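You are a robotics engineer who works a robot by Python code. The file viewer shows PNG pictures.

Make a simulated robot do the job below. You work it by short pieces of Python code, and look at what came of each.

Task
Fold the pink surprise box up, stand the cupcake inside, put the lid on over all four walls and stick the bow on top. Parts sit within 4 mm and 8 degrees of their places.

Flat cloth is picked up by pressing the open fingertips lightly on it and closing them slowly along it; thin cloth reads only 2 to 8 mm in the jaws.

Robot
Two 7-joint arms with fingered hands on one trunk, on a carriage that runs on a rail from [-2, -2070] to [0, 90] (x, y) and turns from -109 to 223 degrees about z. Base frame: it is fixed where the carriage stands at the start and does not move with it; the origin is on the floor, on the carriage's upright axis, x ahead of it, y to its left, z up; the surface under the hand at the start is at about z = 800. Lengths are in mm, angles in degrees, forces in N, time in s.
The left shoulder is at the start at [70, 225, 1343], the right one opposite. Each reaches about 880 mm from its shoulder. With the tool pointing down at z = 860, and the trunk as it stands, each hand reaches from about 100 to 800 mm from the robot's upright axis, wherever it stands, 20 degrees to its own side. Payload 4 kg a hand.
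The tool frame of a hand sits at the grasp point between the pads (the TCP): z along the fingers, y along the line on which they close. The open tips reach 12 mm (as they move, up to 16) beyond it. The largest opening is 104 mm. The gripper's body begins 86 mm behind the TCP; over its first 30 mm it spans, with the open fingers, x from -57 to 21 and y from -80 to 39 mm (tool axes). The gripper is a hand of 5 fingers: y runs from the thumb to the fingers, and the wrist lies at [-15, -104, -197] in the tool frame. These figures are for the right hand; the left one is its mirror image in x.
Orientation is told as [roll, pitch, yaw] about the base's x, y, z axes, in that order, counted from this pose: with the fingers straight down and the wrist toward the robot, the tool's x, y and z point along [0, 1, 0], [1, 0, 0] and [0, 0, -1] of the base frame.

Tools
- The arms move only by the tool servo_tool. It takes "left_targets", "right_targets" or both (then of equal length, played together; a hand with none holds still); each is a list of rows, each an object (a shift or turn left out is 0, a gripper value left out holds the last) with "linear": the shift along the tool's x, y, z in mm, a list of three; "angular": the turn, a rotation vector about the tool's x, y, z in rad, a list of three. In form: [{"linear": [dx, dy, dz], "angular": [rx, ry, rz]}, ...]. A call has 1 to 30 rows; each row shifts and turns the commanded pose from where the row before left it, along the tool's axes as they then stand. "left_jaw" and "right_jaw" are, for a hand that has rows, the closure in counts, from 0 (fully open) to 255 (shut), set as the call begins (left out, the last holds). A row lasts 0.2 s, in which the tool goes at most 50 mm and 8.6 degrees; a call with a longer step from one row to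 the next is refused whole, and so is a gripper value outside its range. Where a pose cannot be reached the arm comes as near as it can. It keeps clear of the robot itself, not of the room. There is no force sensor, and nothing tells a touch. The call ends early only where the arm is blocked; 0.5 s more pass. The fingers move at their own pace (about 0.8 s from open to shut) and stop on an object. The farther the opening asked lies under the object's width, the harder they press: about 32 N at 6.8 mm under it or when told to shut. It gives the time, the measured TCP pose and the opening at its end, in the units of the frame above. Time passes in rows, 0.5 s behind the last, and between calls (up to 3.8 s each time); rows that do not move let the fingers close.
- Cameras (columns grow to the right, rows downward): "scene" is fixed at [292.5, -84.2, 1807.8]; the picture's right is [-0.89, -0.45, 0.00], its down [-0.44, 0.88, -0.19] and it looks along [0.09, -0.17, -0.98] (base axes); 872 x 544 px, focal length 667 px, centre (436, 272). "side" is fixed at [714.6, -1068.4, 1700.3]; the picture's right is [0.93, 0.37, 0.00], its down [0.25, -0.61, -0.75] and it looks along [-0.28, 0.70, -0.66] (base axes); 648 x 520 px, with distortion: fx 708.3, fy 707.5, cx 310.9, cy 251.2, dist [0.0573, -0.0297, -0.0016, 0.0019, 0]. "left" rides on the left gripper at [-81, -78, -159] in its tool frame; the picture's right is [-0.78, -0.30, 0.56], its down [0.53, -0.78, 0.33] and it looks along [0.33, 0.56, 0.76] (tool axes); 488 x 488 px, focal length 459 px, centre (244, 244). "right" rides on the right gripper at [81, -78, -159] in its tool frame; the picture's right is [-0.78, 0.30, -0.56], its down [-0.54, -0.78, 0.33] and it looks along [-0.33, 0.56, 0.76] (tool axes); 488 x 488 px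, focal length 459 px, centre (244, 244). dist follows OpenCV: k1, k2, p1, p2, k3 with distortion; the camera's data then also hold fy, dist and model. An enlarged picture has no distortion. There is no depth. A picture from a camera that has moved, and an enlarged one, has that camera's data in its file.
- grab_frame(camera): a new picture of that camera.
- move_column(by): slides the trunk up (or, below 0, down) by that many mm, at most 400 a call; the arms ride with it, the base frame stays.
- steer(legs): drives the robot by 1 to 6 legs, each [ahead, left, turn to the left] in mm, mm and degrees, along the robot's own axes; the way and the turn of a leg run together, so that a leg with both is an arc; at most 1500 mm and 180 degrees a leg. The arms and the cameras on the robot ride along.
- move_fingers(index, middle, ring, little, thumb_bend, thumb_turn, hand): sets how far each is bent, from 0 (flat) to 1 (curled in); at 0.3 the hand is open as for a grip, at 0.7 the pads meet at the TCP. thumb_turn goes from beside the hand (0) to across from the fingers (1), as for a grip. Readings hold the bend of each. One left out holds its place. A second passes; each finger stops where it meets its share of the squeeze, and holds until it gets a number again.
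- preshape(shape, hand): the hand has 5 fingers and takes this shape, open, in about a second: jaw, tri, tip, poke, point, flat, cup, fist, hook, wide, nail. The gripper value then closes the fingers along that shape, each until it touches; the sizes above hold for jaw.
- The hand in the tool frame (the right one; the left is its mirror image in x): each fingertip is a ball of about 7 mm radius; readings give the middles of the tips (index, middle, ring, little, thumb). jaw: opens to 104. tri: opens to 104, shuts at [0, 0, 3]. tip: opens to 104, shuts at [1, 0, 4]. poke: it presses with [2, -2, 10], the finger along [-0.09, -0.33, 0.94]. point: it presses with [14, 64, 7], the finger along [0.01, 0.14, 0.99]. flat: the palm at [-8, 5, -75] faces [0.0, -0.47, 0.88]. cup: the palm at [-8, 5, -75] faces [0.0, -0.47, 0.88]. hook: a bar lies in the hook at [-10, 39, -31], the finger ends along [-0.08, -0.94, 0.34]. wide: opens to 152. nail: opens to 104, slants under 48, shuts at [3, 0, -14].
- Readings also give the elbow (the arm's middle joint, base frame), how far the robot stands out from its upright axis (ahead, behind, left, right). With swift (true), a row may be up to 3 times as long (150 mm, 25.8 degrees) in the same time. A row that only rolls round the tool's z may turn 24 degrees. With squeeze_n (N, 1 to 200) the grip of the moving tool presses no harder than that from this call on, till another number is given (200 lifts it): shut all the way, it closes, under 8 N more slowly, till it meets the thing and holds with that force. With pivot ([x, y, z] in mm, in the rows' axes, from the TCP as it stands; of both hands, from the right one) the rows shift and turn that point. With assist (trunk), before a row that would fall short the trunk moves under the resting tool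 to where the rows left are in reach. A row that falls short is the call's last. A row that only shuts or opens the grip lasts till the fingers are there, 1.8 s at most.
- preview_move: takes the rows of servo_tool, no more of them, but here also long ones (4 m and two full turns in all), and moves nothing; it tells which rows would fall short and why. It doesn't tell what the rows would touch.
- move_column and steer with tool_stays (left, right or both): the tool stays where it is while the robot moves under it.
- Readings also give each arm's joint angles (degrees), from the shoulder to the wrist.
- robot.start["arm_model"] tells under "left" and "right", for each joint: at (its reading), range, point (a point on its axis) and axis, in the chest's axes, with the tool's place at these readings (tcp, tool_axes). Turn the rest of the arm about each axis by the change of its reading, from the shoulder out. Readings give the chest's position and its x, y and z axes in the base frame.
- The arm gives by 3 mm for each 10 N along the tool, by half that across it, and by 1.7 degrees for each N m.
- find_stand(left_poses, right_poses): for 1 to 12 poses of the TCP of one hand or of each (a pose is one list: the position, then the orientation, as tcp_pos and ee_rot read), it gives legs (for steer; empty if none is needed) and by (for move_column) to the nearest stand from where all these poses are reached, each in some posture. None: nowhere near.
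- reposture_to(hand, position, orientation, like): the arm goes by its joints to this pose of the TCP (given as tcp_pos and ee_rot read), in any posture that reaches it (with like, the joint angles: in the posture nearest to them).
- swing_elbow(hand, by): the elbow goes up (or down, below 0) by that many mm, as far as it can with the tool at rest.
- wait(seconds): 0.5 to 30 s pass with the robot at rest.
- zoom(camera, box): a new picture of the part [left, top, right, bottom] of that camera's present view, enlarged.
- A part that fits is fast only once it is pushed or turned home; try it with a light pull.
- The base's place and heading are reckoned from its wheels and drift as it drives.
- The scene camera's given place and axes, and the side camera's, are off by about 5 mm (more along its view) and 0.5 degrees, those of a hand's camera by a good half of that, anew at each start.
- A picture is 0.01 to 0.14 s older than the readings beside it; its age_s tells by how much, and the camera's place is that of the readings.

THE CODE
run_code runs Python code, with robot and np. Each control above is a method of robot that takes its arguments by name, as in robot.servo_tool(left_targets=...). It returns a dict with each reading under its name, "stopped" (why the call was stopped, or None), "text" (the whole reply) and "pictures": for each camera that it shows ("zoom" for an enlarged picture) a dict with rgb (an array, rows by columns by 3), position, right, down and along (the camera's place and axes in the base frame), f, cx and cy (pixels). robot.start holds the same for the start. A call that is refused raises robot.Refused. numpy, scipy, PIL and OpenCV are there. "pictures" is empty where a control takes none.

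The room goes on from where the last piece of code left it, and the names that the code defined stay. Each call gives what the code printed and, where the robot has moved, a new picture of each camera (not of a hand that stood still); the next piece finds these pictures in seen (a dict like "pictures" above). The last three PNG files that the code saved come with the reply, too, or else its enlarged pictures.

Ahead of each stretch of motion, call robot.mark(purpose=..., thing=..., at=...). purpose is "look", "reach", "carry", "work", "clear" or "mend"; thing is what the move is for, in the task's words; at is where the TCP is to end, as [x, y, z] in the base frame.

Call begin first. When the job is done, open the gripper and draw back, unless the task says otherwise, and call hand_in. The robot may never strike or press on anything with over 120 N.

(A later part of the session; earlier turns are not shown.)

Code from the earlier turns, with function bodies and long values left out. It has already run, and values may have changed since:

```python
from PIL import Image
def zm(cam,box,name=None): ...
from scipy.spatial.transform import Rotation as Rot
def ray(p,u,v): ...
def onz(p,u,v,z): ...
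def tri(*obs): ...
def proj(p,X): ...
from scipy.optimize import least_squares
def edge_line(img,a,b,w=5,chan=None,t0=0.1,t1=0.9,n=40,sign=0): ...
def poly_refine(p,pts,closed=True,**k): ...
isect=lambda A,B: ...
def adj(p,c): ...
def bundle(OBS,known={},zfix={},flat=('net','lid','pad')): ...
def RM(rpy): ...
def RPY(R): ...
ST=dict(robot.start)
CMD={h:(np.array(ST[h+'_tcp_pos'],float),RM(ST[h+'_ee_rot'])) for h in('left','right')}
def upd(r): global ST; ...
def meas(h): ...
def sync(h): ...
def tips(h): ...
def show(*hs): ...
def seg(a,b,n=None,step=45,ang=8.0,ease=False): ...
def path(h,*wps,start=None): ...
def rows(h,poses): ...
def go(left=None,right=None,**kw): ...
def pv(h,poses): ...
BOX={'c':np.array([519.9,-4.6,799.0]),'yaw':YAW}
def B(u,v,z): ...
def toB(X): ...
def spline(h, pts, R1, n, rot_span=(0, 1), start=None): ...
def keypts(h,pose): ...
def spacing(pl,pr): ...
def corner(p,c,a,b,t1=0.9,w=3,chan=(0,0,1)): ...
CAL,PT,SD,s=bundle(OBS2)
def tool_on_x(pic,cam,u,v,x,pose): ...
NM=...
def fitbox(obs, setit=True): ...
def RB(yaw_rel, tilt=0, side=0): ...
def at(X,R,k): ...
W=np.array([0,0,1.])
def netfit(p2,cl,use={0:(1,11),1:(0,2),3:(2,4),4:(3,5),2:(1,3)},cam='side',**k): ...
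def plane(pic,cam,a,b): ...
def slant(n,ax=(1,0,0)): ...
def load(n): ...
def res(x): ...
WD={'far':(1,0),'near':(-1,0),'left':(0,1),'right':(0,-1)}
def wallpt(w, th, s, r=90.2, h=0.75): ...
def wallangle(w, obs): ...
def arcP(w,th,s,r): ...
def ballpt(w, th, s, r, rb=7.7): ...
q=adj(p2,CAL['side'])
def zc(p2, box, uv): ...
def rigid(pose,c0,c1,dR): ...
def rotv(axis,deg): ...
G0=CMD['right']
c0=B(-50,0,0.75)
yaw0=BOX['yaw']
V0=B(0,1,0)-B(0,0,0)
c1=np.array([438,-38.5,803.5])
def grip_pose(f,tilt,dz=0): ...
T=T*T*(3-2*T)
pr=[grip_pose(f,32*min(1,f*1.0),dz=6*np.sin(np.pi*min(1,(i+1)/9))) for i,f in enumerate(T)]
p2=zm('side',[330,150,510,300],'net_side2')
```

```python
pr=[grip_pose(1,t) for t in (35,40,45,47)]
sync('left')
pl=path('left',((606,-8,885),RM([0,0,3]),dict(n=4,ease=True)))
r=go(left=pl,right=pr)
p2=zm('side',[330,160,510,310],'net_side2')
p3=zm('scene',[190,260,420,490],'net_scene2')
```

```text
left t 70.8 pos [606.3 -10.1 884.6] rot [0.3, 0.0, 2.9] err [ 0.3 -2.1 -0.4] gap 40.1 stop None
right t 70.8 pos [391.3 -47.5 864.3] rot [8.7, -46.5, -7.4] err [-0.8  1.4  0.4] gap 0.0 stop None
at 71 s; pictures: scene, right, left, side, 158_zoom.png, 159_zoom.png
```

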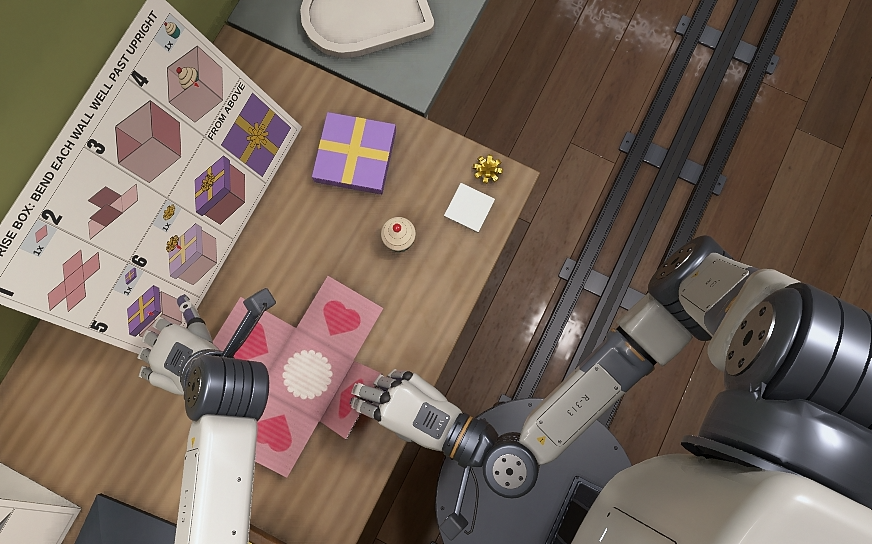

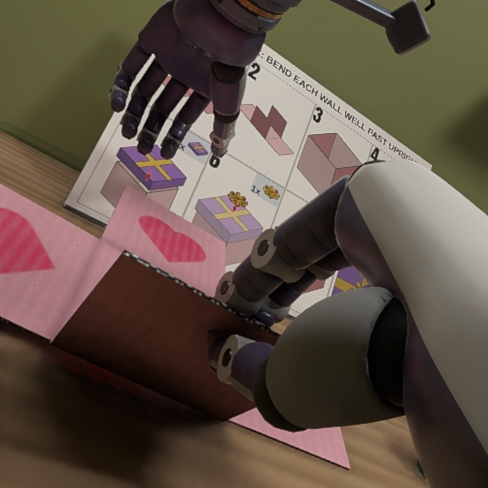

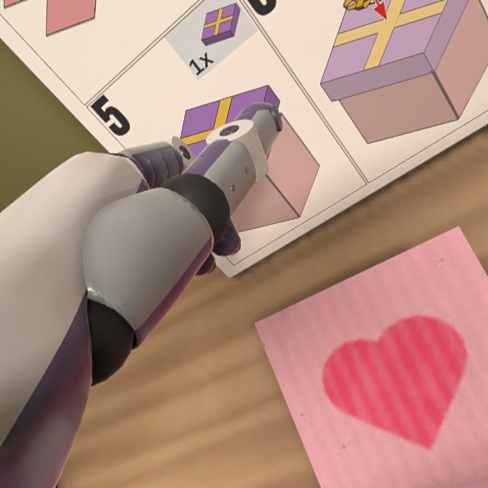

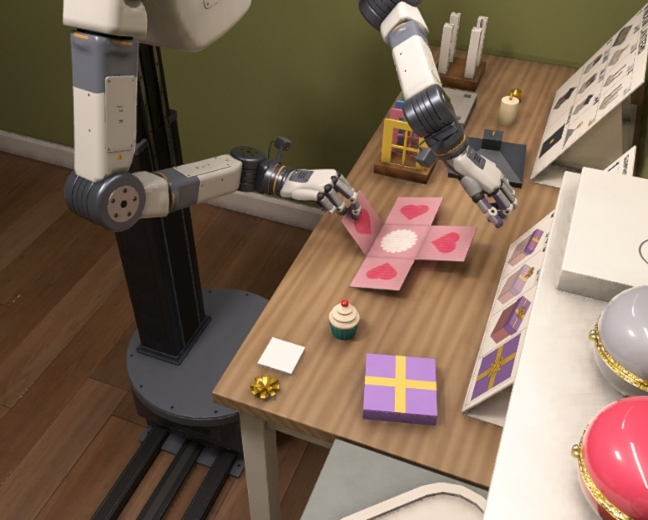

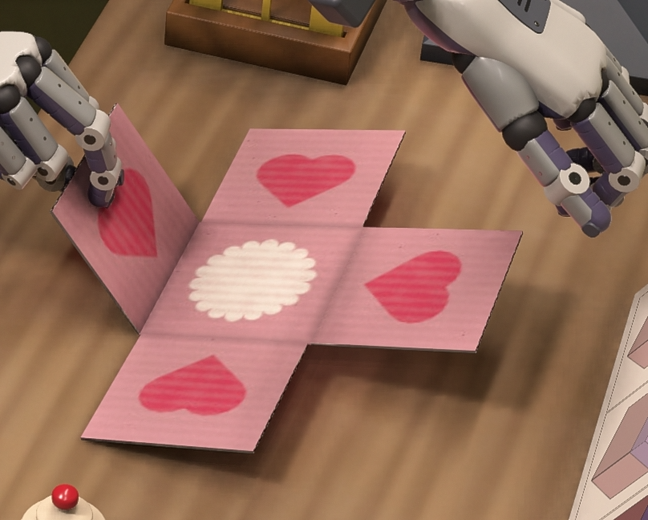

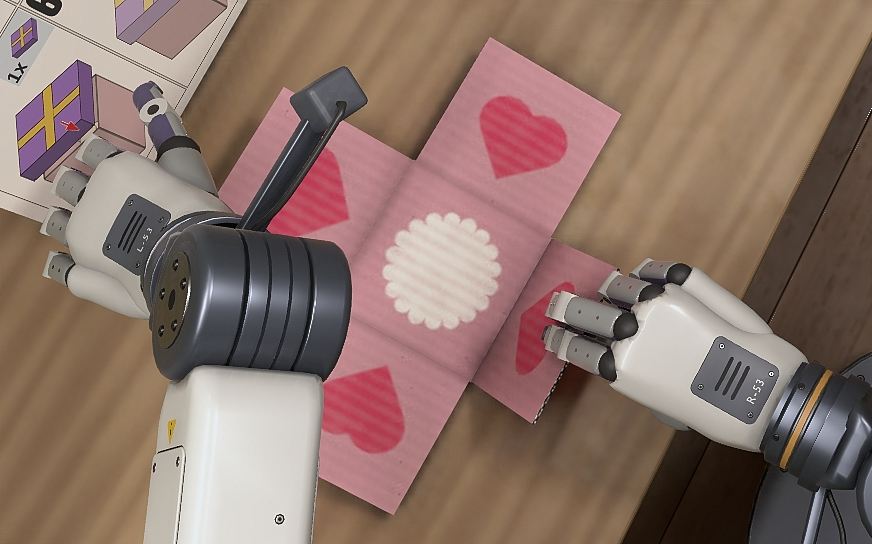

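```python
def Q(p,cam): return adj(p,CAL[cam])
qs,qc,ql=Q(p2,'side'),Q(p3,'scene'),Q(seen['left'],'left')
Ea,e=tri((qs,477,351),(qc,284,87),(ql,459,227));print(Ea,e)
Eb,e=tri((qs,522,231),(ql,255,323));print(Eb,e)
Cn=[tri((qs,141,333),(qc,552,238)),tri((qs,200,221),(qc,471,382)),tri((qs,307,345),(qc,416,160)),tri((qs,254,451),(qc,490,37)),tri((qs,81,437),(qc,621,114)),tri((qs,53,209),(qc,613,266))]
for c in Cn:print(*c)
print(ST['left_fingertips'],tips('left'))
```

```text
[614.7 -97.5 854.6] [1.3, 0.8, 1.7]
[617.1   2.2 859.3] [1.0, 1.0]
[433.4 -90.4 802.2] [0.4, 0.4]
[436.   10.2 806.9] [0.3, 0.3]
[527.5 -95.3 828.6] [0.2, 0.2]
[ 523.7 -184.3  829.1] [0.3, 0.3]
[ 430.4 -180.3  802.2] [0.0, 0.0]
[382.  -92.2 876.5] [1.2, 1.2]
[[-7.9, 33.3, -17.4], [10.4, 37.1, -9.6], [28.7, 30.6, -15.7], [46.2, 20.4, -30.8], [-50.3, 48.6, -41.5]] [[640.  -16.4 902. ]
 [642.8   2.1 894.3]
 [635.4  20.  900.5]
 [624.3  36.9 915.6]
 [657.4 -58.1 925.8]]
at 71 s; pictures: none, as the robot has not moved
```

```python
sync('left')
Rh=RM([0,0,-1.5])
pl=path('left',((603,-28,862),Rh,dict(n=1)),((601,-31,838),Rh,dict(n=1)),((597,-31,829),Rh,dict(n=1)),((586,-31,827),Rh,dict(n=1)),((577,-31,828),Rh,dict(n=2)))
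robot.mark(purpose='reach',thing='far wall of the pink surprise box',at=[577,-31,828])
r=go(left=pl)
print(tips('left'))
p2=zm('side',[410,170,520,280],'hk')
p3=zm('right',[60,100,300,300],'hk2')
```

```text
left t 72.5 pos [577.9 -28.8 828.4] rot [-0.4, -0.1, -1.2] err [0.9 2.2 0.4] gap 40.1 stop None
[[611.  -37.3 845.9]
 [615.2 -19.1 838. ]
 [609.1  -0.6 844. ]
 [599.2  17.2 858.9]
 [625.4 -79.8 870.3]]
at 73 s; pictures: scene, left, side, 162_zoom.png, 163_zoom.png
```

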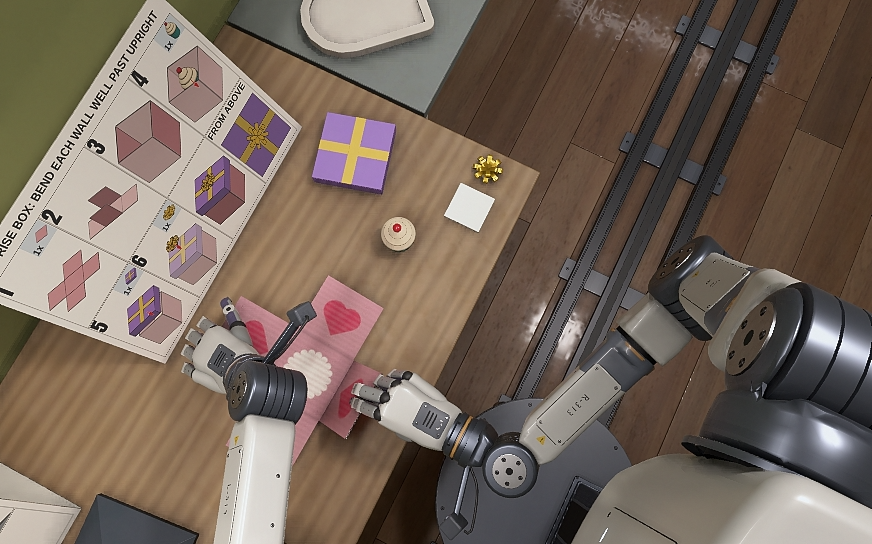

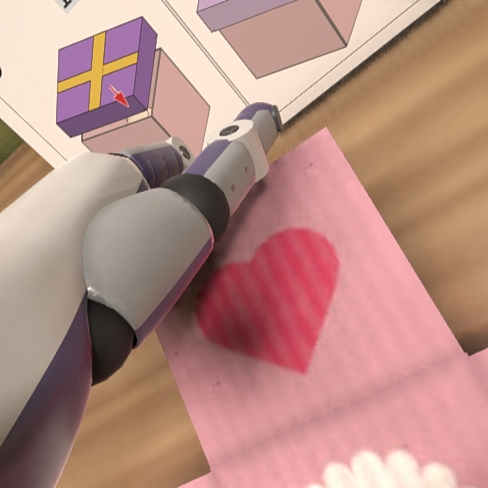

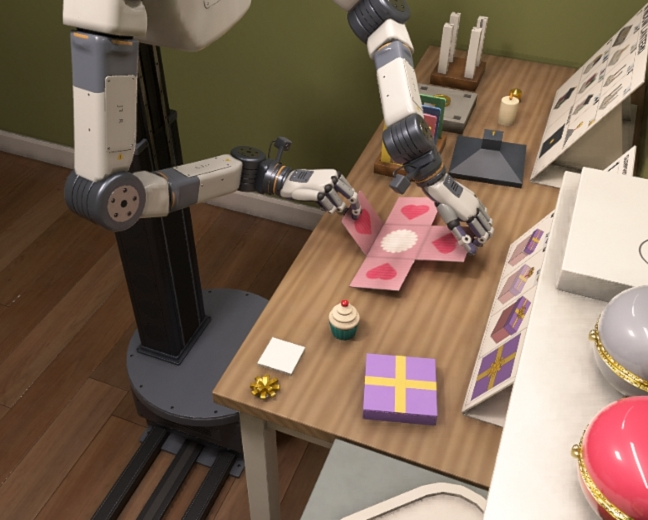

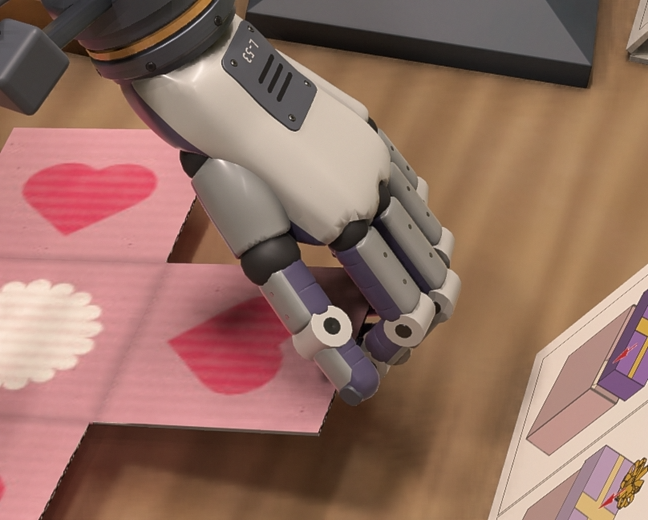

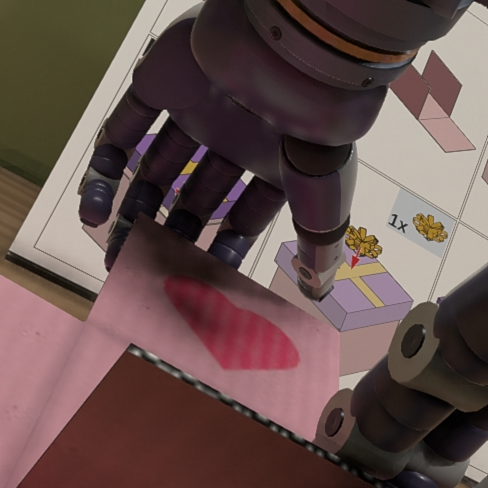

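```python
KH=np.array(ST['left_fingertips'])
Rh2=RM([0,20,-1.5])
a=at([611,-39,825],Rh2,KH[0])
pl=path('left',(*a,dict(n=5,ease=True)))
pr=[grip_pose(1,t,dz) for t,dz in ((44,0),(36,-.5),(27,-1),(20,-1.5),(17,-1.5))]
print(spacing(pl,pr))
robot.mark(purpose='work',thing='lower the far wall of the pink surprise box onto the fingers',at=a[0].tolist())
r=go(left=pl,right=pr)
print(tips('left')[:3])
p2=zm('side',[330,160,510,310],'net_side2')
```

```text
[151, 149, 147, 145, 145]
Traceback (most recent call last):
  File "code66", line 9, in <module>
    r=go(left=pl,right=pr)
  File "code10", line 40, in go
    r=upd(robot.servo_tool(**{h+'_targets':rows(h,P[h]) for h in P},**kw))
          ~~~~~~~~~~~~~~~~^^^^^^^^^^^^^^^^^^^^^^^^^^^^^^^^^^^^^^^^^^^^^^^
Refused: row 3 steps farther than a row can; nothing moved
at 73 s; pictures: scene, side
```

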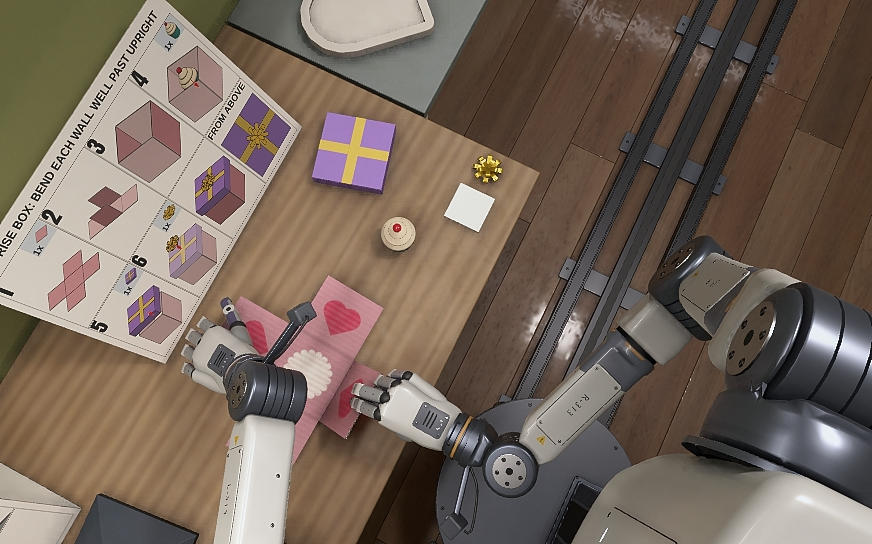

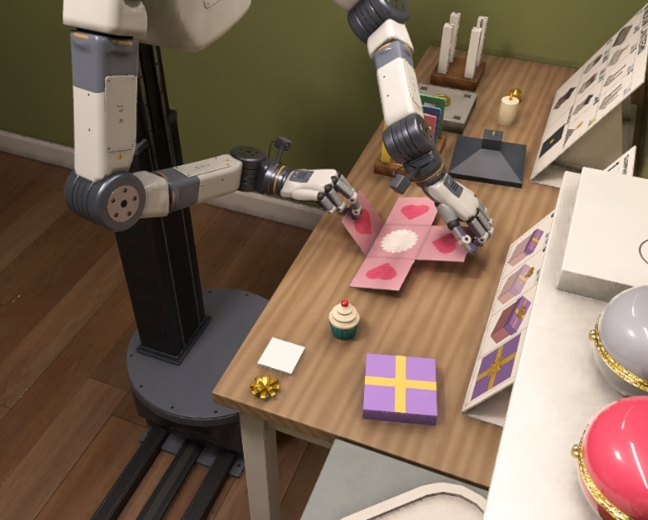

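```python
pl=path('left',(*a,dict(n=5,ease=True)))
pr=[grip_pose(1,t,dz) for t,dz in ((43,0),(35.5,-.5),(28,-1),(21,-1.5),(17,-1.5))]
r=go(left=pl,right=pr)
print(tips('left')[:3])
p2=zm('side',[330,160,510,310],'net_side2')
```

```text
left t 74.0 pos [576.2 -29.3 819.1] rot [-0.4, 20.1, -1.5] err [ 2.2  0.8 -0.9] gap 40.1 stop None
right t 74.0 pos [428.3 -46.4 878.5] rot [2.1, -16.6, -4.1] err [-0.1 -0.   0.9] gap 0.0 stop None
[[613.3 -38.1 824. ]
 [614.6 -19.8 815.3]
 [611.   -1.4 823.1]]
at 74 s; pictures: scene, right, left, side, 168_zoom.png
```

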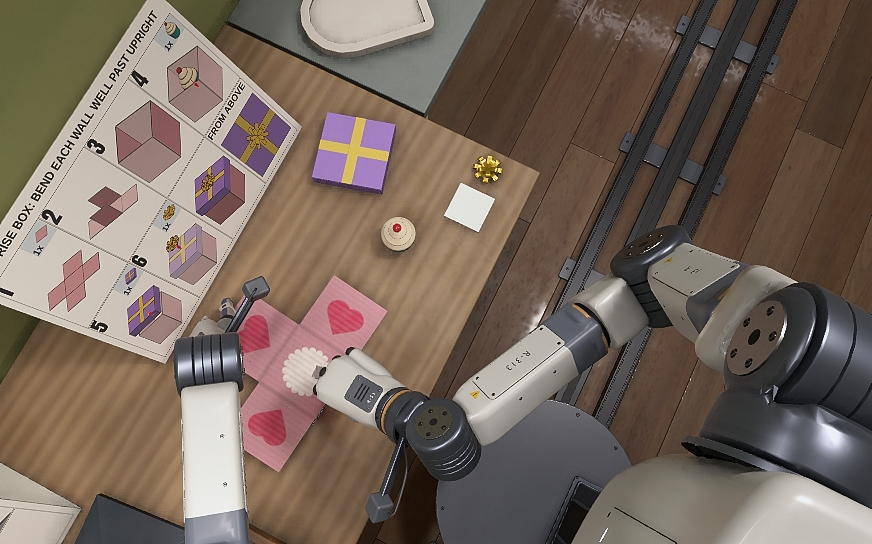

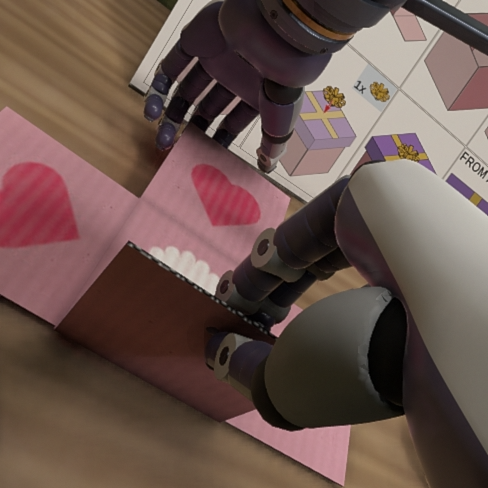

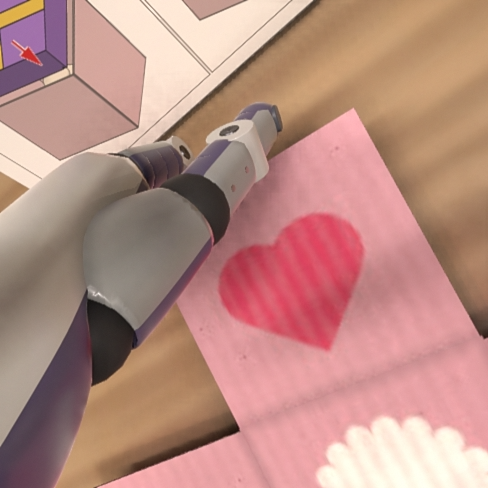

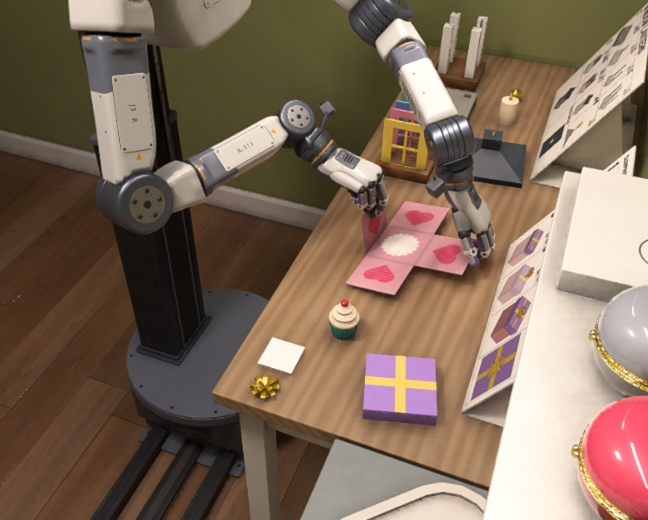

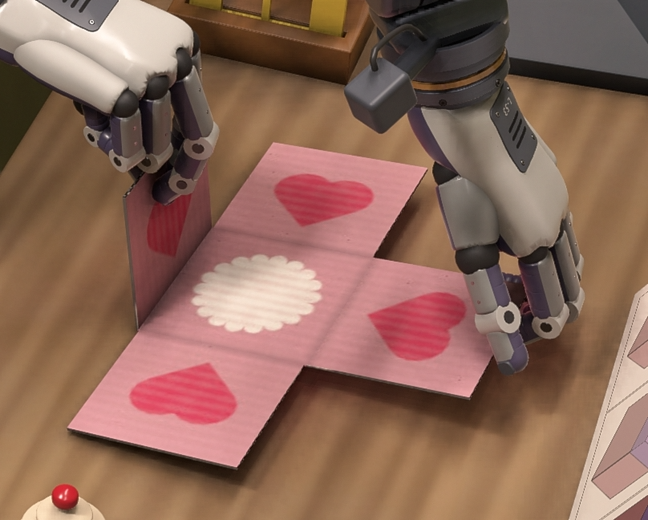

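```python
def boxpts(x):
    # x: centre(3), roll,pitch,yaw, angles near,far,left,right -> function giving world points
    Rb=Rot.from_euler('xyz',x[3:6],degrees=True).as_matrix();ang=dict(zip(('near','far','left','right'),x[6:10]))
    def f(w,s_,r_=90.2):
        return x[:3]+Rb@np.array(wallpt(w,ang[w],s_,r_,h=1.2))
    return f
def fit3d(obs,x0,fix={}):
    def res(x):
        f=boxpts(x);r=[]
        for q,key,uv in obs:
            X=f(*key);r+=list((proj(q,X)-uv)*np.linalg.norm(X-q['position'])/q['f'])
        r+=list((x-x0)*0.01)
        for i,(v,sg) in fix.items():r.append((x[i]-v)/sg)
        return np.array(r)
    s=least_squares(res,np.array(x0,float));print('fit',np.round(s.x,1).tolist(),'max res',np.abs(s.fun[:2*len(obs)]).max().round(1));return s.x
qs=Q(p2,'side');ql=Q(seen['left'],'left');qc=Q(seen['scene'],'scene');qr=Q(seen['right'],'right')
obs=[(qs,('right',48.6),(237,468)),(qs,('right',-48.6),(68,429)),(qs,('far',-50.1),(470,398)),(qs,('left',48.6),(427,168)),(qs,('left',-48.6),(273,143)),(qs,('right',48.6,0),(304,366)),(qs,('left',48.6,0),(374,258)),(qs,('near',-50.1),(125,197)),
(ql,('far',-50.1),(354,108)),(ql,('left',48.6,0),(240,431)),(qc,('right',48.6),(336,276)),(qc,('right',-48.6),(387,313)),(qc,('left',-48.6),(278,471))]
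x=fit3d(obs,np.array([485,-45,815,0,-10,-5,85,10,0,0.]))
f=boxpts(x);a_,b_=f('far',-50.1),f('far',50.1);print(a_,b_)
d=(b_-a_)/100.2;n=np.cross(d,[0,0,1]);
for t in tips('left')[:4]:print('along',round((t-a_)@d-50.1,1),'depth',round((a_-t)@n,1),'z',round(t[2]-(a_+d*((t-a_)@d))[2],1))
```

```text
fit [486.7, -44.8, 809.3, 0.1, -9.9, -7.1, 91.9, 0.4, 1.9, 0.5] max res 2.2
[ 617.4 -111.5  835. ] [629.8 -12.1 835.1]
along 22.3 depth 13.2 z -11.0
along 40.5 depth 14.1 z -19.8
along 58.4 depth 19.9 z -12.0
along 75.5 depth 26.1 z 5.6
at 74 s; pictures: none, as the robot has not moved
```

```python
BOX['c'][:2]=[487.4,-44.9];BOX['yaw']=-7.1
p,R=CMD['right']
robot.mark(purpose='reach',thing='right wall of the pink surprise box, to hold it down',at=B(0,-107,9).tolist())
r=go(right=[(p,R),(p,R),(p+[-3,0,14],R),(p+[-8,-3,34],R)],right_jaw=170)
pr=spline('right',[(410,-150,935),B(0,-110,110),B(0,-107,34)],RB(90,0),13,rot_span=(0,0.92))
print(len(pr),spacing([meas('left')],pr));pv('right',pr)
p2=zm('side',[330,160,510,310],'net_side2')
```

```text
right t 76.1 pos [420.9 -49.9 912.5] rot [2.2, -16.7, -4.1] err [ 0.5 -0.5  0.9] gap 36.9 stop None
14 [138, 134, 128, 123, 117, 111, 105, 100, 96, 91, 89, 93, 99, 102]
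every row is in reach
right fingertips at the last pose, as now bent (base frame): [[468.0, -127.0, 831.0], [485.0, -128.0, 831.0], [497.0, -161.0, 890.0], [508.0, -164.0, 897.0], [470.0, -177.0, 833.0]]
at 76 s; pictures: scene, right, side, 172_zoom.png
```

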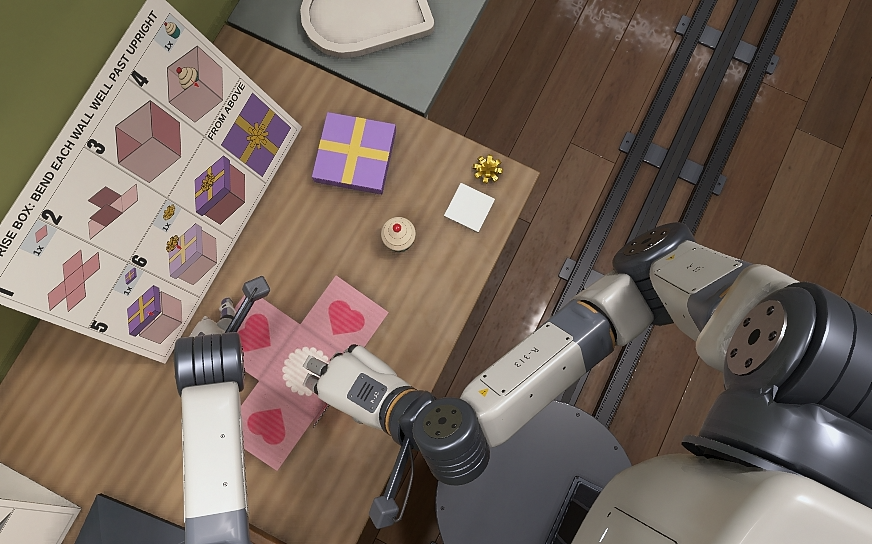

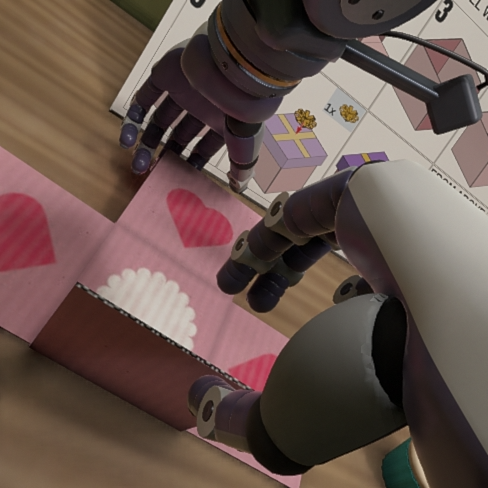

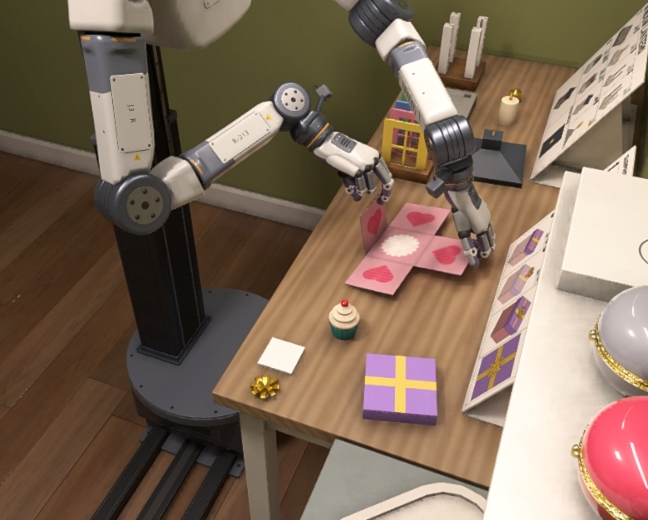

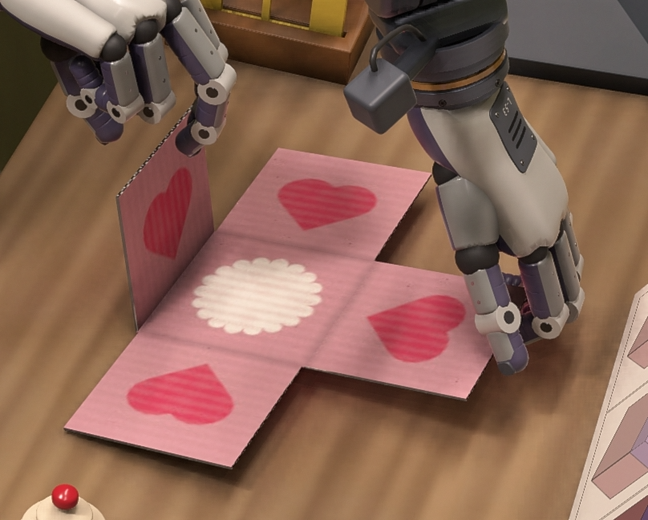

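```python
BOX['c'][:2]=[486.8,-44.9];BOX['yaw']=-7.8
sync('right')
pr=spline('right',[(405,-155,935),B(-15,-125,110),B(-8,-108,30)],RB(90,0),13,rot_span=(0,0.92))
pr+=path('right',(B(-8,-108,9),None,dict(n=3)),start=pr[-1])
print(len(pr),spacing([meas('left')],pr))
r=go(right=pr,right_jaw=232)
print(toB(tips('right')),toB(tips('left')))
p2=zm('side',[330,160,510,310],'net_side2')
```

```text
16 [137, 133, 129, 125, 121, 117, 113, 111, 106, 102, 104, 108, 111, 116, 121, 126]
right t 79.8 pos [ 462.1 -150.   812.4] rot [0.0, -0.5, 82.3] err [-2.1  0.8  3. ] gap 10.7 stop None
[[ -19.2  -95.3    8.2]
 [  -1.3  -95.4    7.9]
 [  14.9 -114.4   68.3]
 [  26.5 -116.    74. ]
 [ -10.8 -118.8    8.3]] [[121.9  24.2  24. ]
 [120.7  42.4  15.3]
 [114.6  60.2  23.1]
 [108.2  77.2  40.7]
 [149.2 -15.3  41.7]]
at 80 s; pictures: scene, right, side, 175_zoom.png
```

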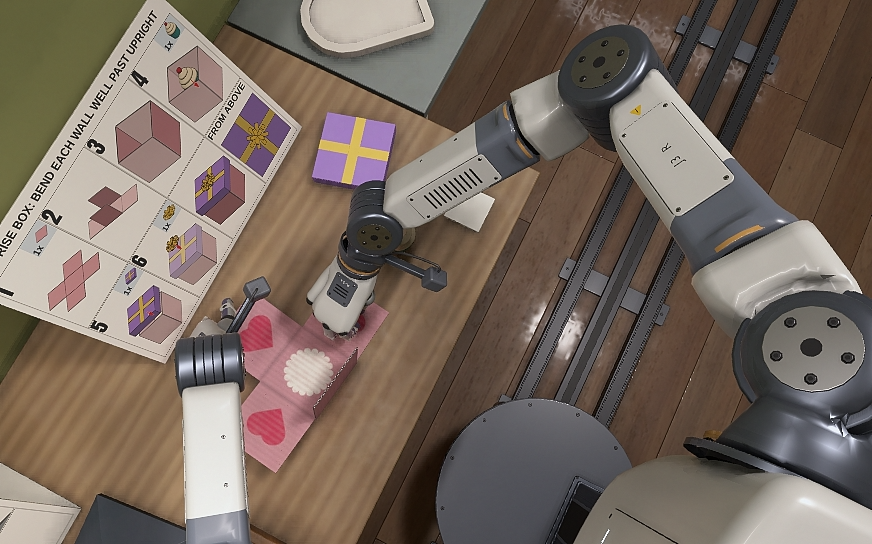

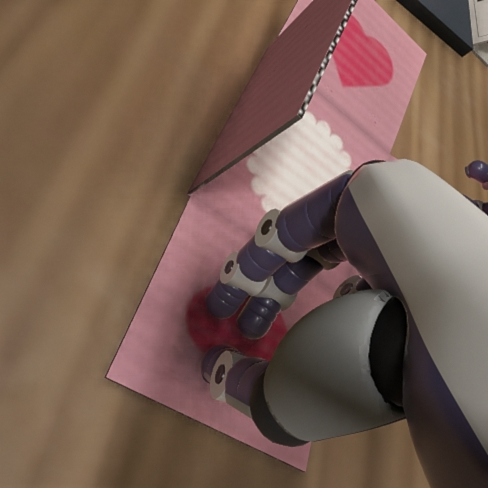

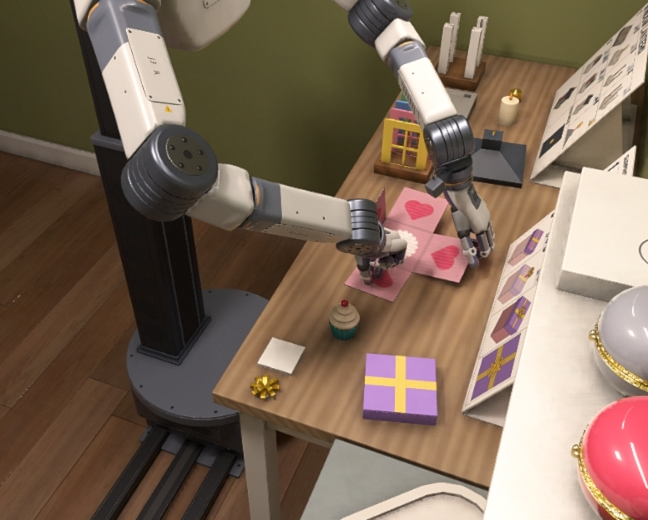

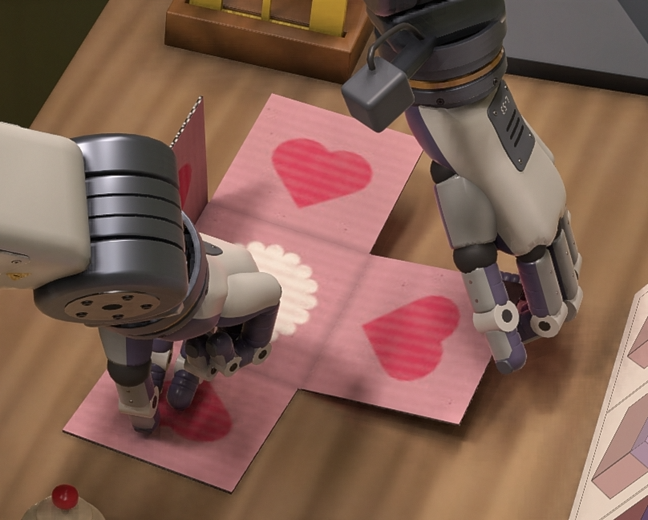

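```python
qs=Q(p2,'side');qc=Q(seen['scene'],'scene');qr=Q(seen['right'],'right')
fitbox([('side',p2,(*NM[0],1.5),(232,491)),('side',p2,(*NM[1],1.5),(63,430)),('side',p2,(*NM[11],1.5),(299,388))])
fitbox([('right',seen['right'],(*NM[0],1.5),(306,471)),('right',seen['right'],(*NM[1],1.5),(106,376)),('right',seen['right'],(*NM[2],1.5),(190,194))],setit=False)
obs=[(qs,('right',48.6),(232,491)),(qs,('right',-48.6),(63,430)),(qs,('far',-50.1),(460,423)),(qs,('left',-48.6),(272,94)),(qs,('right',48.6,0),(299,388)),(qs,('left',48.6,0),(372,254)),(qs,('near',50.1),(203,97)),
(qc,('right',-48.6),(389,310)),(qc,('left',-48.6),(276,472)),(qr,('near',-50.1),(303,117)),(qr,('left',48.6),(426,55))]
x=fit3d(obs,np.array([485,-45,808,8,0,-8,90,10,0,8.]))
f=boxpts(x);a_,b_=f('far',-50.1),f('far',50.1);h_=f('far',-50.1,0);d=(b_-a_)/100.2;e=(a_-h_)/90.2
for t in tips('left')[:4]:print('along',round((t-a_)@d-50.1,1),'r',round((t-h_)@e,1),'n',round((t-h_)@np.cross(e,d),1))
print(ST['left_fingertips'])
```

```text
box [484.59, -44.72, -6.85] res [-0.1, 0.6, 0.1, -0.2, -0.0, -0.4]
box [485.9, -46.28, -6.42] res [-0.9, -0.7, 0.2, 0.2, 0.3, 0.8]
fit [485.2, -48.6, 813.7, 13.0, -0.3, -6.8, 90.3, 11.8, -0.2, 14.0] max res 1.3
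along 27.4 r 72.4 n -12.4
along 43.2 r 69.0 n -24.5
along 62.4 r 64.1 n -19.8
along 83.0 r 61.0 n -5.5
[[-7.9, 33.3, -17.4], [10.4, 37.1, -9.6], [28.7, 30.6, -15.7], [46.2, 20.4, -30.8], [-50.3, 48.6, -41.5]]
at 80 s; pictures: none, as the robot has not moved
```

```python
BOX['c'][:2]=[485.0,-45.2];BOX['yaw']=-6.8
def wallframe(w,th):
    a,b=WD[w];t=np.radians(th);o=B(a*50.1,b*50.1,0.75);out=B(a,b,0)-B(0,0,0)
    return o,out*np.cos(t)+W*np.sin(t),out*np.sin(t)-W*np.cos(t)   # crease, along wall, outward normal
def push_pose(w,th,s_,r_,R,lead,balls):
    # put the lead ball at (s,r) on the outer face, then back off so no ball goes through the wall
    p,_=at(ballpt(w,th,s_,r_,rb=lead[1]),R,lead[0]);o,e,n=wallframe(w,th)
    pen=max(rb+0.75-(p+R@k-o)@n for k,rb in balls)
    return (p+n*pen,R)
balls=[(KH[i],7.3) for i in range(3)]
sync('left')
seq=[(28,77,23,2),(36,79,21,-2),(46,79,18,-6),(57,78,15,-9),(68,78,13,-10),(79,77,12,-10),(87,77,12,-10)]
pl=[push_pose('far',t,s_,r_,RB(yw,20),balls[0],balls) for t,r_,s_,yw in seq]
print(toB(CMD['left'][0]),[toB(q).round().tolist() for q,_ in pl],spacing(pl,[meas('right')]))
robot.mark(purpose='work',thing='fold up the far wall of the pink surprise box',at=pl[-1][0].tolist())
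r=go(left=pl)
print(toB(tips('left')))
p2=zm('side',[330,150,510,300],'net_side2')
```

```text
[86.2 26.8 19. ] [[85.0, 30.0, 24.0], [82.0, 30.0, 35.0], [75.0, 30.0, 47.0], [64.0, 29.0, 57.0], [51.0, 27.0, 65.0], [37.0, 26.0, 70.0], [27.0, 26.0, 72.0]] [125, 131, 137, 131, 125, 119, 117]
left t 82.5 pos [515.7 -21.3 874.3] rot [0.0, 19.7, -16.7] err [0.9 1.  1.6] gap 40.0 stop None
[[ 63.   13.2  79.1]
 [ 67.   31.1  70.4]
 [ 66.2  49.8  78.4]
 [ 64.7  67.8  96. ]
 [ 78.1 -31.2  96.5]]
at 82 s; pictures: scene, left, side, 178_zoom.png
```

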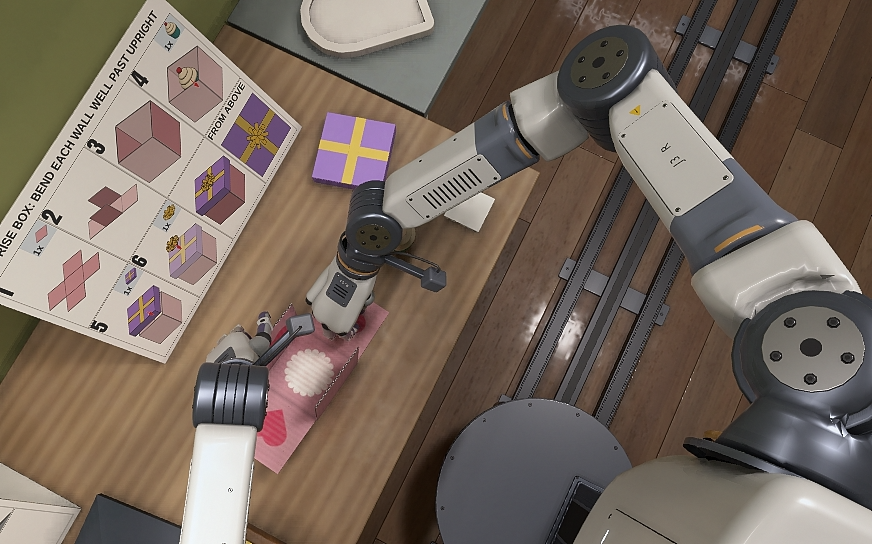

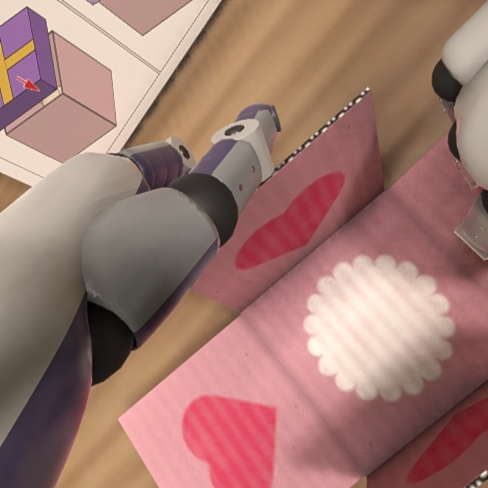

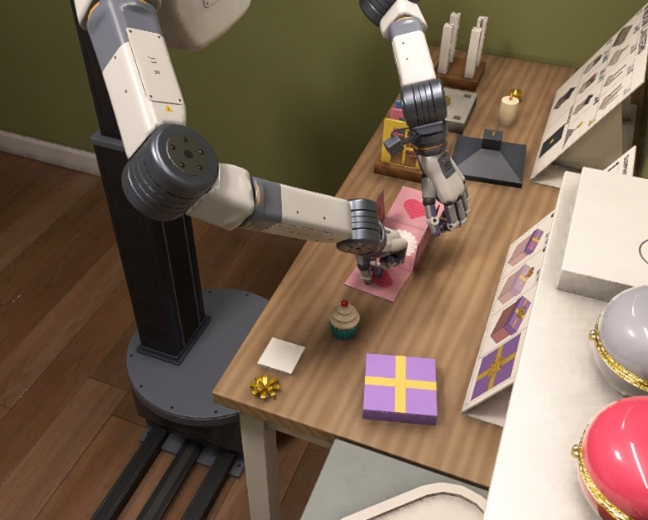

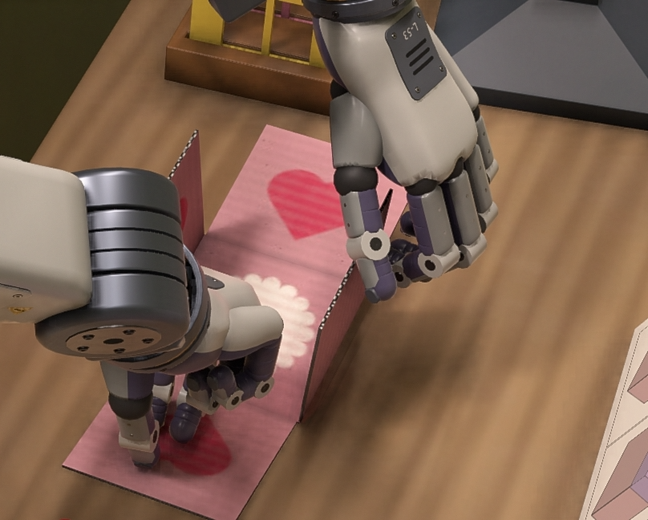

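```python
sync('left')
seq=[(90,70),(95,63),(104,62),(116,62),(128,63),(139,64),(148,65),(154,66),(156,66)]
pl=[push_pose('far',t,12,r_,RB(-10,20),balls[0],balls) for t,r_ in seq]
print(spacing(pl,[meas('right')]))
r=go(left=pl)
print(toB(tips('left')),ST['left_fingertips']);show('right')
p2=zm('side',[330,170,480,300],'net_side2')
```

```text
[114, 113, 112, 112, 113, 116, 118, 120, 121]
left t 84.9 pos [447.5 -13.8 836.2] rot [0.0, 20.3, -17.3] err [-1.2  0.6  0.1] gap 40.0 stop None
[[ -5.7  12.2  40.6]
 [ -2.9  29.2  33.3]
 [ -2.1  48.7  39.9]
 [ -3.2  66.7  57.6]
 [  9.1 -32.4  57.8]] [[-7.9, 33.3, -17.4], [9.3, 35.5, -10.5], [28.7, 30.6, -15.7], [46.2, 20.4, -30.8], [-49.0, 48.6, -41.4]]
right t 84.9 pos [ 463.4 -148.9  813.8] rot [-0.1, -0.5, 82.2] err [-0.8  1.9  4.4] gap 10.2 stop None
at 85 s; pictures: scene, left, side, 181_zoom.png
```

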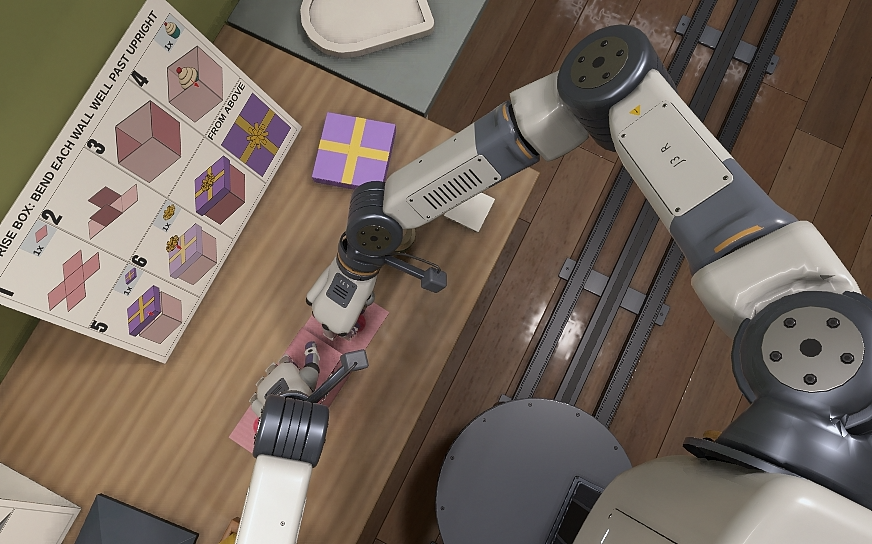

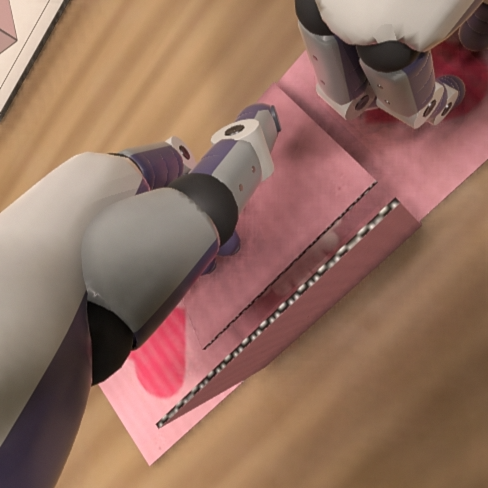

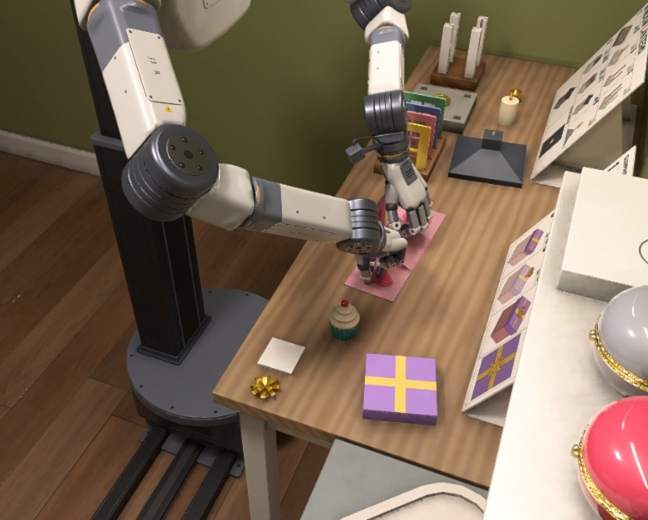

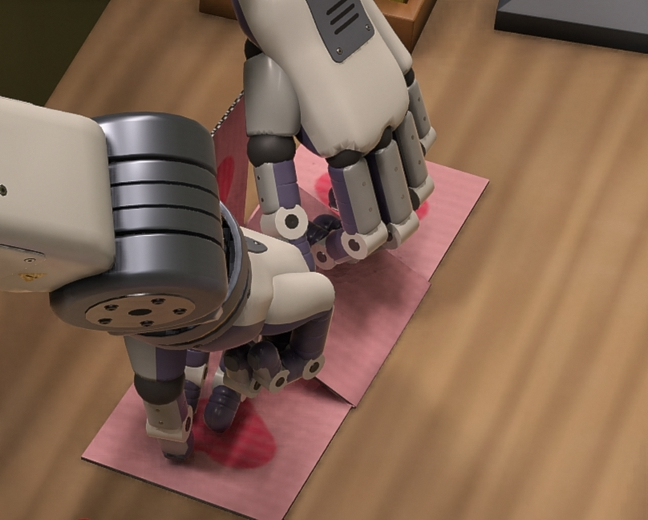

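```python
wallangle('far',[('left',seen['left'],-50.1,(376,183)),('left',seen['left'],50.1,(205,349))])
wallangle('near',[('left',seen['left'],-50.1,(398,200)),('left',seen['left'],50.1,(158,425))])
r=upd(robot.wait(seconds=5))
seq=[(148,67),(134,70),(118,74),(103,78),(91,84),(83,96),(82,114),(85,128)]
pl=[push_pose('far',t,12,r_,RB(-10+i,20-2*i),balls[0],balls) for i,(t,r_) in enumerate(seq)]
print(spacing(pl,[meas('right')]))
robot.mark(purpose='clear',thing='far wall of the pink surprise box',at=pl[-1][0].tolist())
r=go(left=pl)
p2=zm('side',[330,150,510,300],'net_side2')
```

```text
far angle -201.6 res [1.4, -0.8, -0.1, -1.5]
near angle 87.5 res [0.9, -0.1, -2.4, 0.9]
[119, 115, 112, 111, 113, 117, 123, 124]
left t 92.8 pos [524.1 -28.6 912.7] rot [-0.3, 6.1, -10.0] err [ 1.2 -0.7 -1.4] gap 39.9 stop None
at 93 s; pictures: scene, left, side, 185_zoom.png
```

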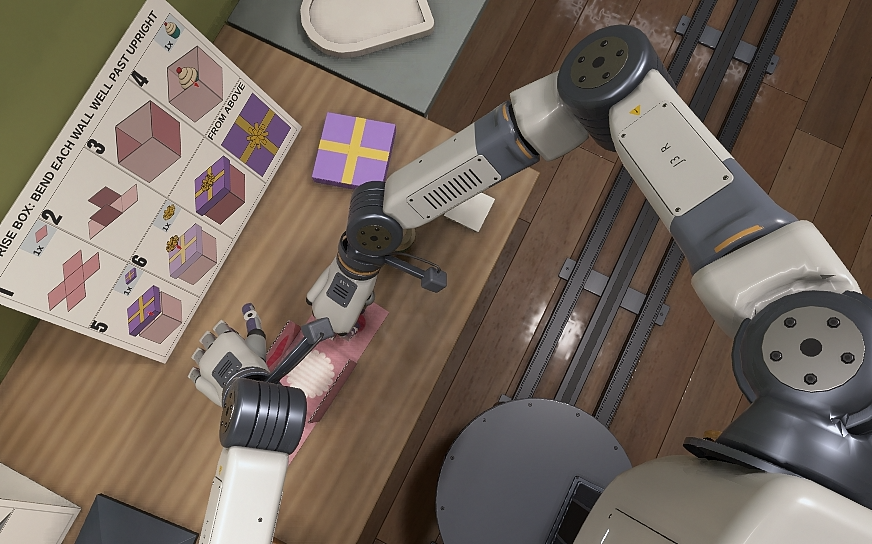

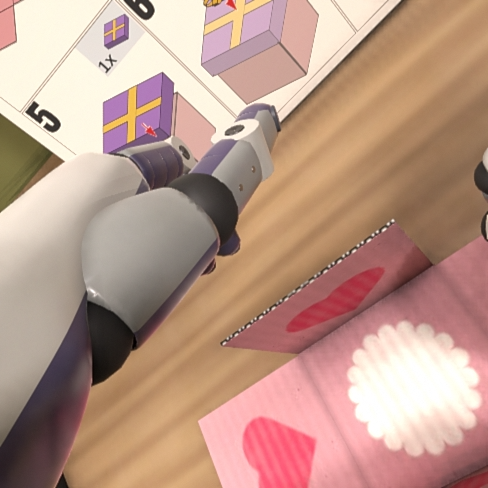

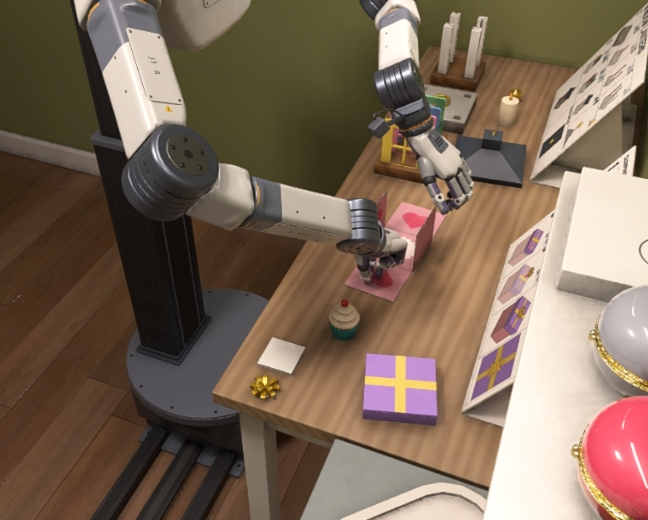

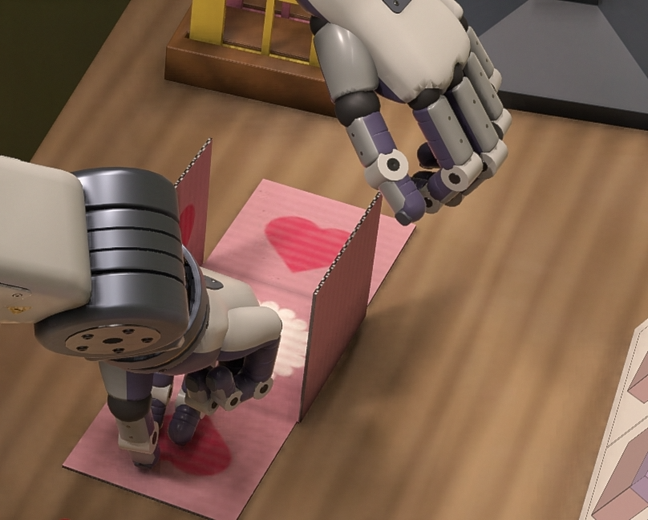

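```python
fitbox([('side',p2,(*NM[1],1.5),(62,466)),('side',p2,(*NM[6],1.5),(263,179)),('side',p2,(*NM[7],1.5),(416,226)),('side',p2,(*NM[11],1.5),(298,421))])
wallangle('far',[('side',p2,-50.1,(313,293)),('side',p2,50.1,(379,194))])
wallangle('near',[('side',p2,50.1,(212,139))])
pL=seen['left']
fitbox([('left',pL,(*NM[7],1.5),(198,420)),('left',pL,(*NM[8],1.5),(299,354))],setit=False)
wallangle('far',[('left',pL,-50.1,(395,221)),('left',pL,50.1,(222,345))])
pR=robot.grab_frame(camera='right')['pictures']['right'];Image.fromarray(pR['rgb']).save('r.png')
```

```text
box [482.49, -44.47, -5.9] res [0.4, -0.3, 0.0, 0.7, -0.1, 0.1, -0.4, -0.3]
far angle 91.0 res [0.2, -0.4, 0.9, -3.7]
near angle 89.9 res [0.3, -0.9]
box [482.77, -45.8, -5.98] res [0.0, -0.0, -0.0, 0.0]
far angle 90.9 res [-0.4, 0.3, -1.8, 0.8]
at 93 s; pictures: r.png
```

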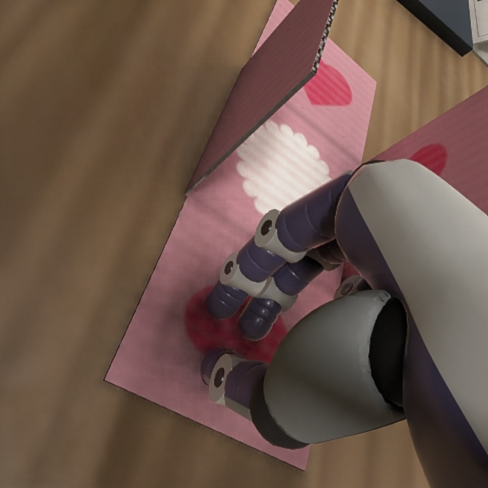

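```python
BOX['c'][:2]=[482.6,-45.0];BOX['yaw']=-5.9
KP=np.array([-1,0,4.])
RH=RB(0,0,-40)
g=at(B(-52,27,81),RH,KP)
robot.mark(purpose='reach',thing='near wall of the pink surprise box, to hold the box',at=g[0].tolist())
r=upd(robot.preshape(shape='tip',hand='left'));print(ST['left_fingertips'])
sync('left')
zt=RH[:,2]
pl=spline('left',[(490,5,935),g[0]-zt*45,g[0]],RH,9,rot_span=(0,0.75))
print(len(pl),spacing(pl,[meas('right')]));pv('left',pl)
print([toB(q+Q_@np.array([0,22,3])).round().tolist() for q,Q_ in pl])
```

```text
[[-0.6, 58.2, 2.9], [8.8, -3.0, -45.0], [25.1, -5.7, -51.5], [37.5, -8.5, -58.2], [-8.5, -55.0, 3.8]]
9 [126, 132, 140, 147, 153, 155, 148, 142, 138]
every row is in reach
left fingertips at the last pose, as now bent (base frame): [[490.0, -18.0, 883.0], [433.0, 26.0, 914.0], [432.0, 42.0, 908.0], [431.0, 56.0, 906.0], [377.0, -12.0, 888.0]]
[[57.0, 24.0, 110.0], [46.0, 30.0, 114.0], [30.0, 38.0, 118.0], [14.0, 43.0, 118.0], [-2.0, 46.0, 115.0], [-17.0, 45.0, 107.0], [-27.0, 38.0, 95.0], [-30.0, 32.0, 86.0], [-30.0, 28.0, 81.0]]
at 94 s; pictures: scene, left, side
```

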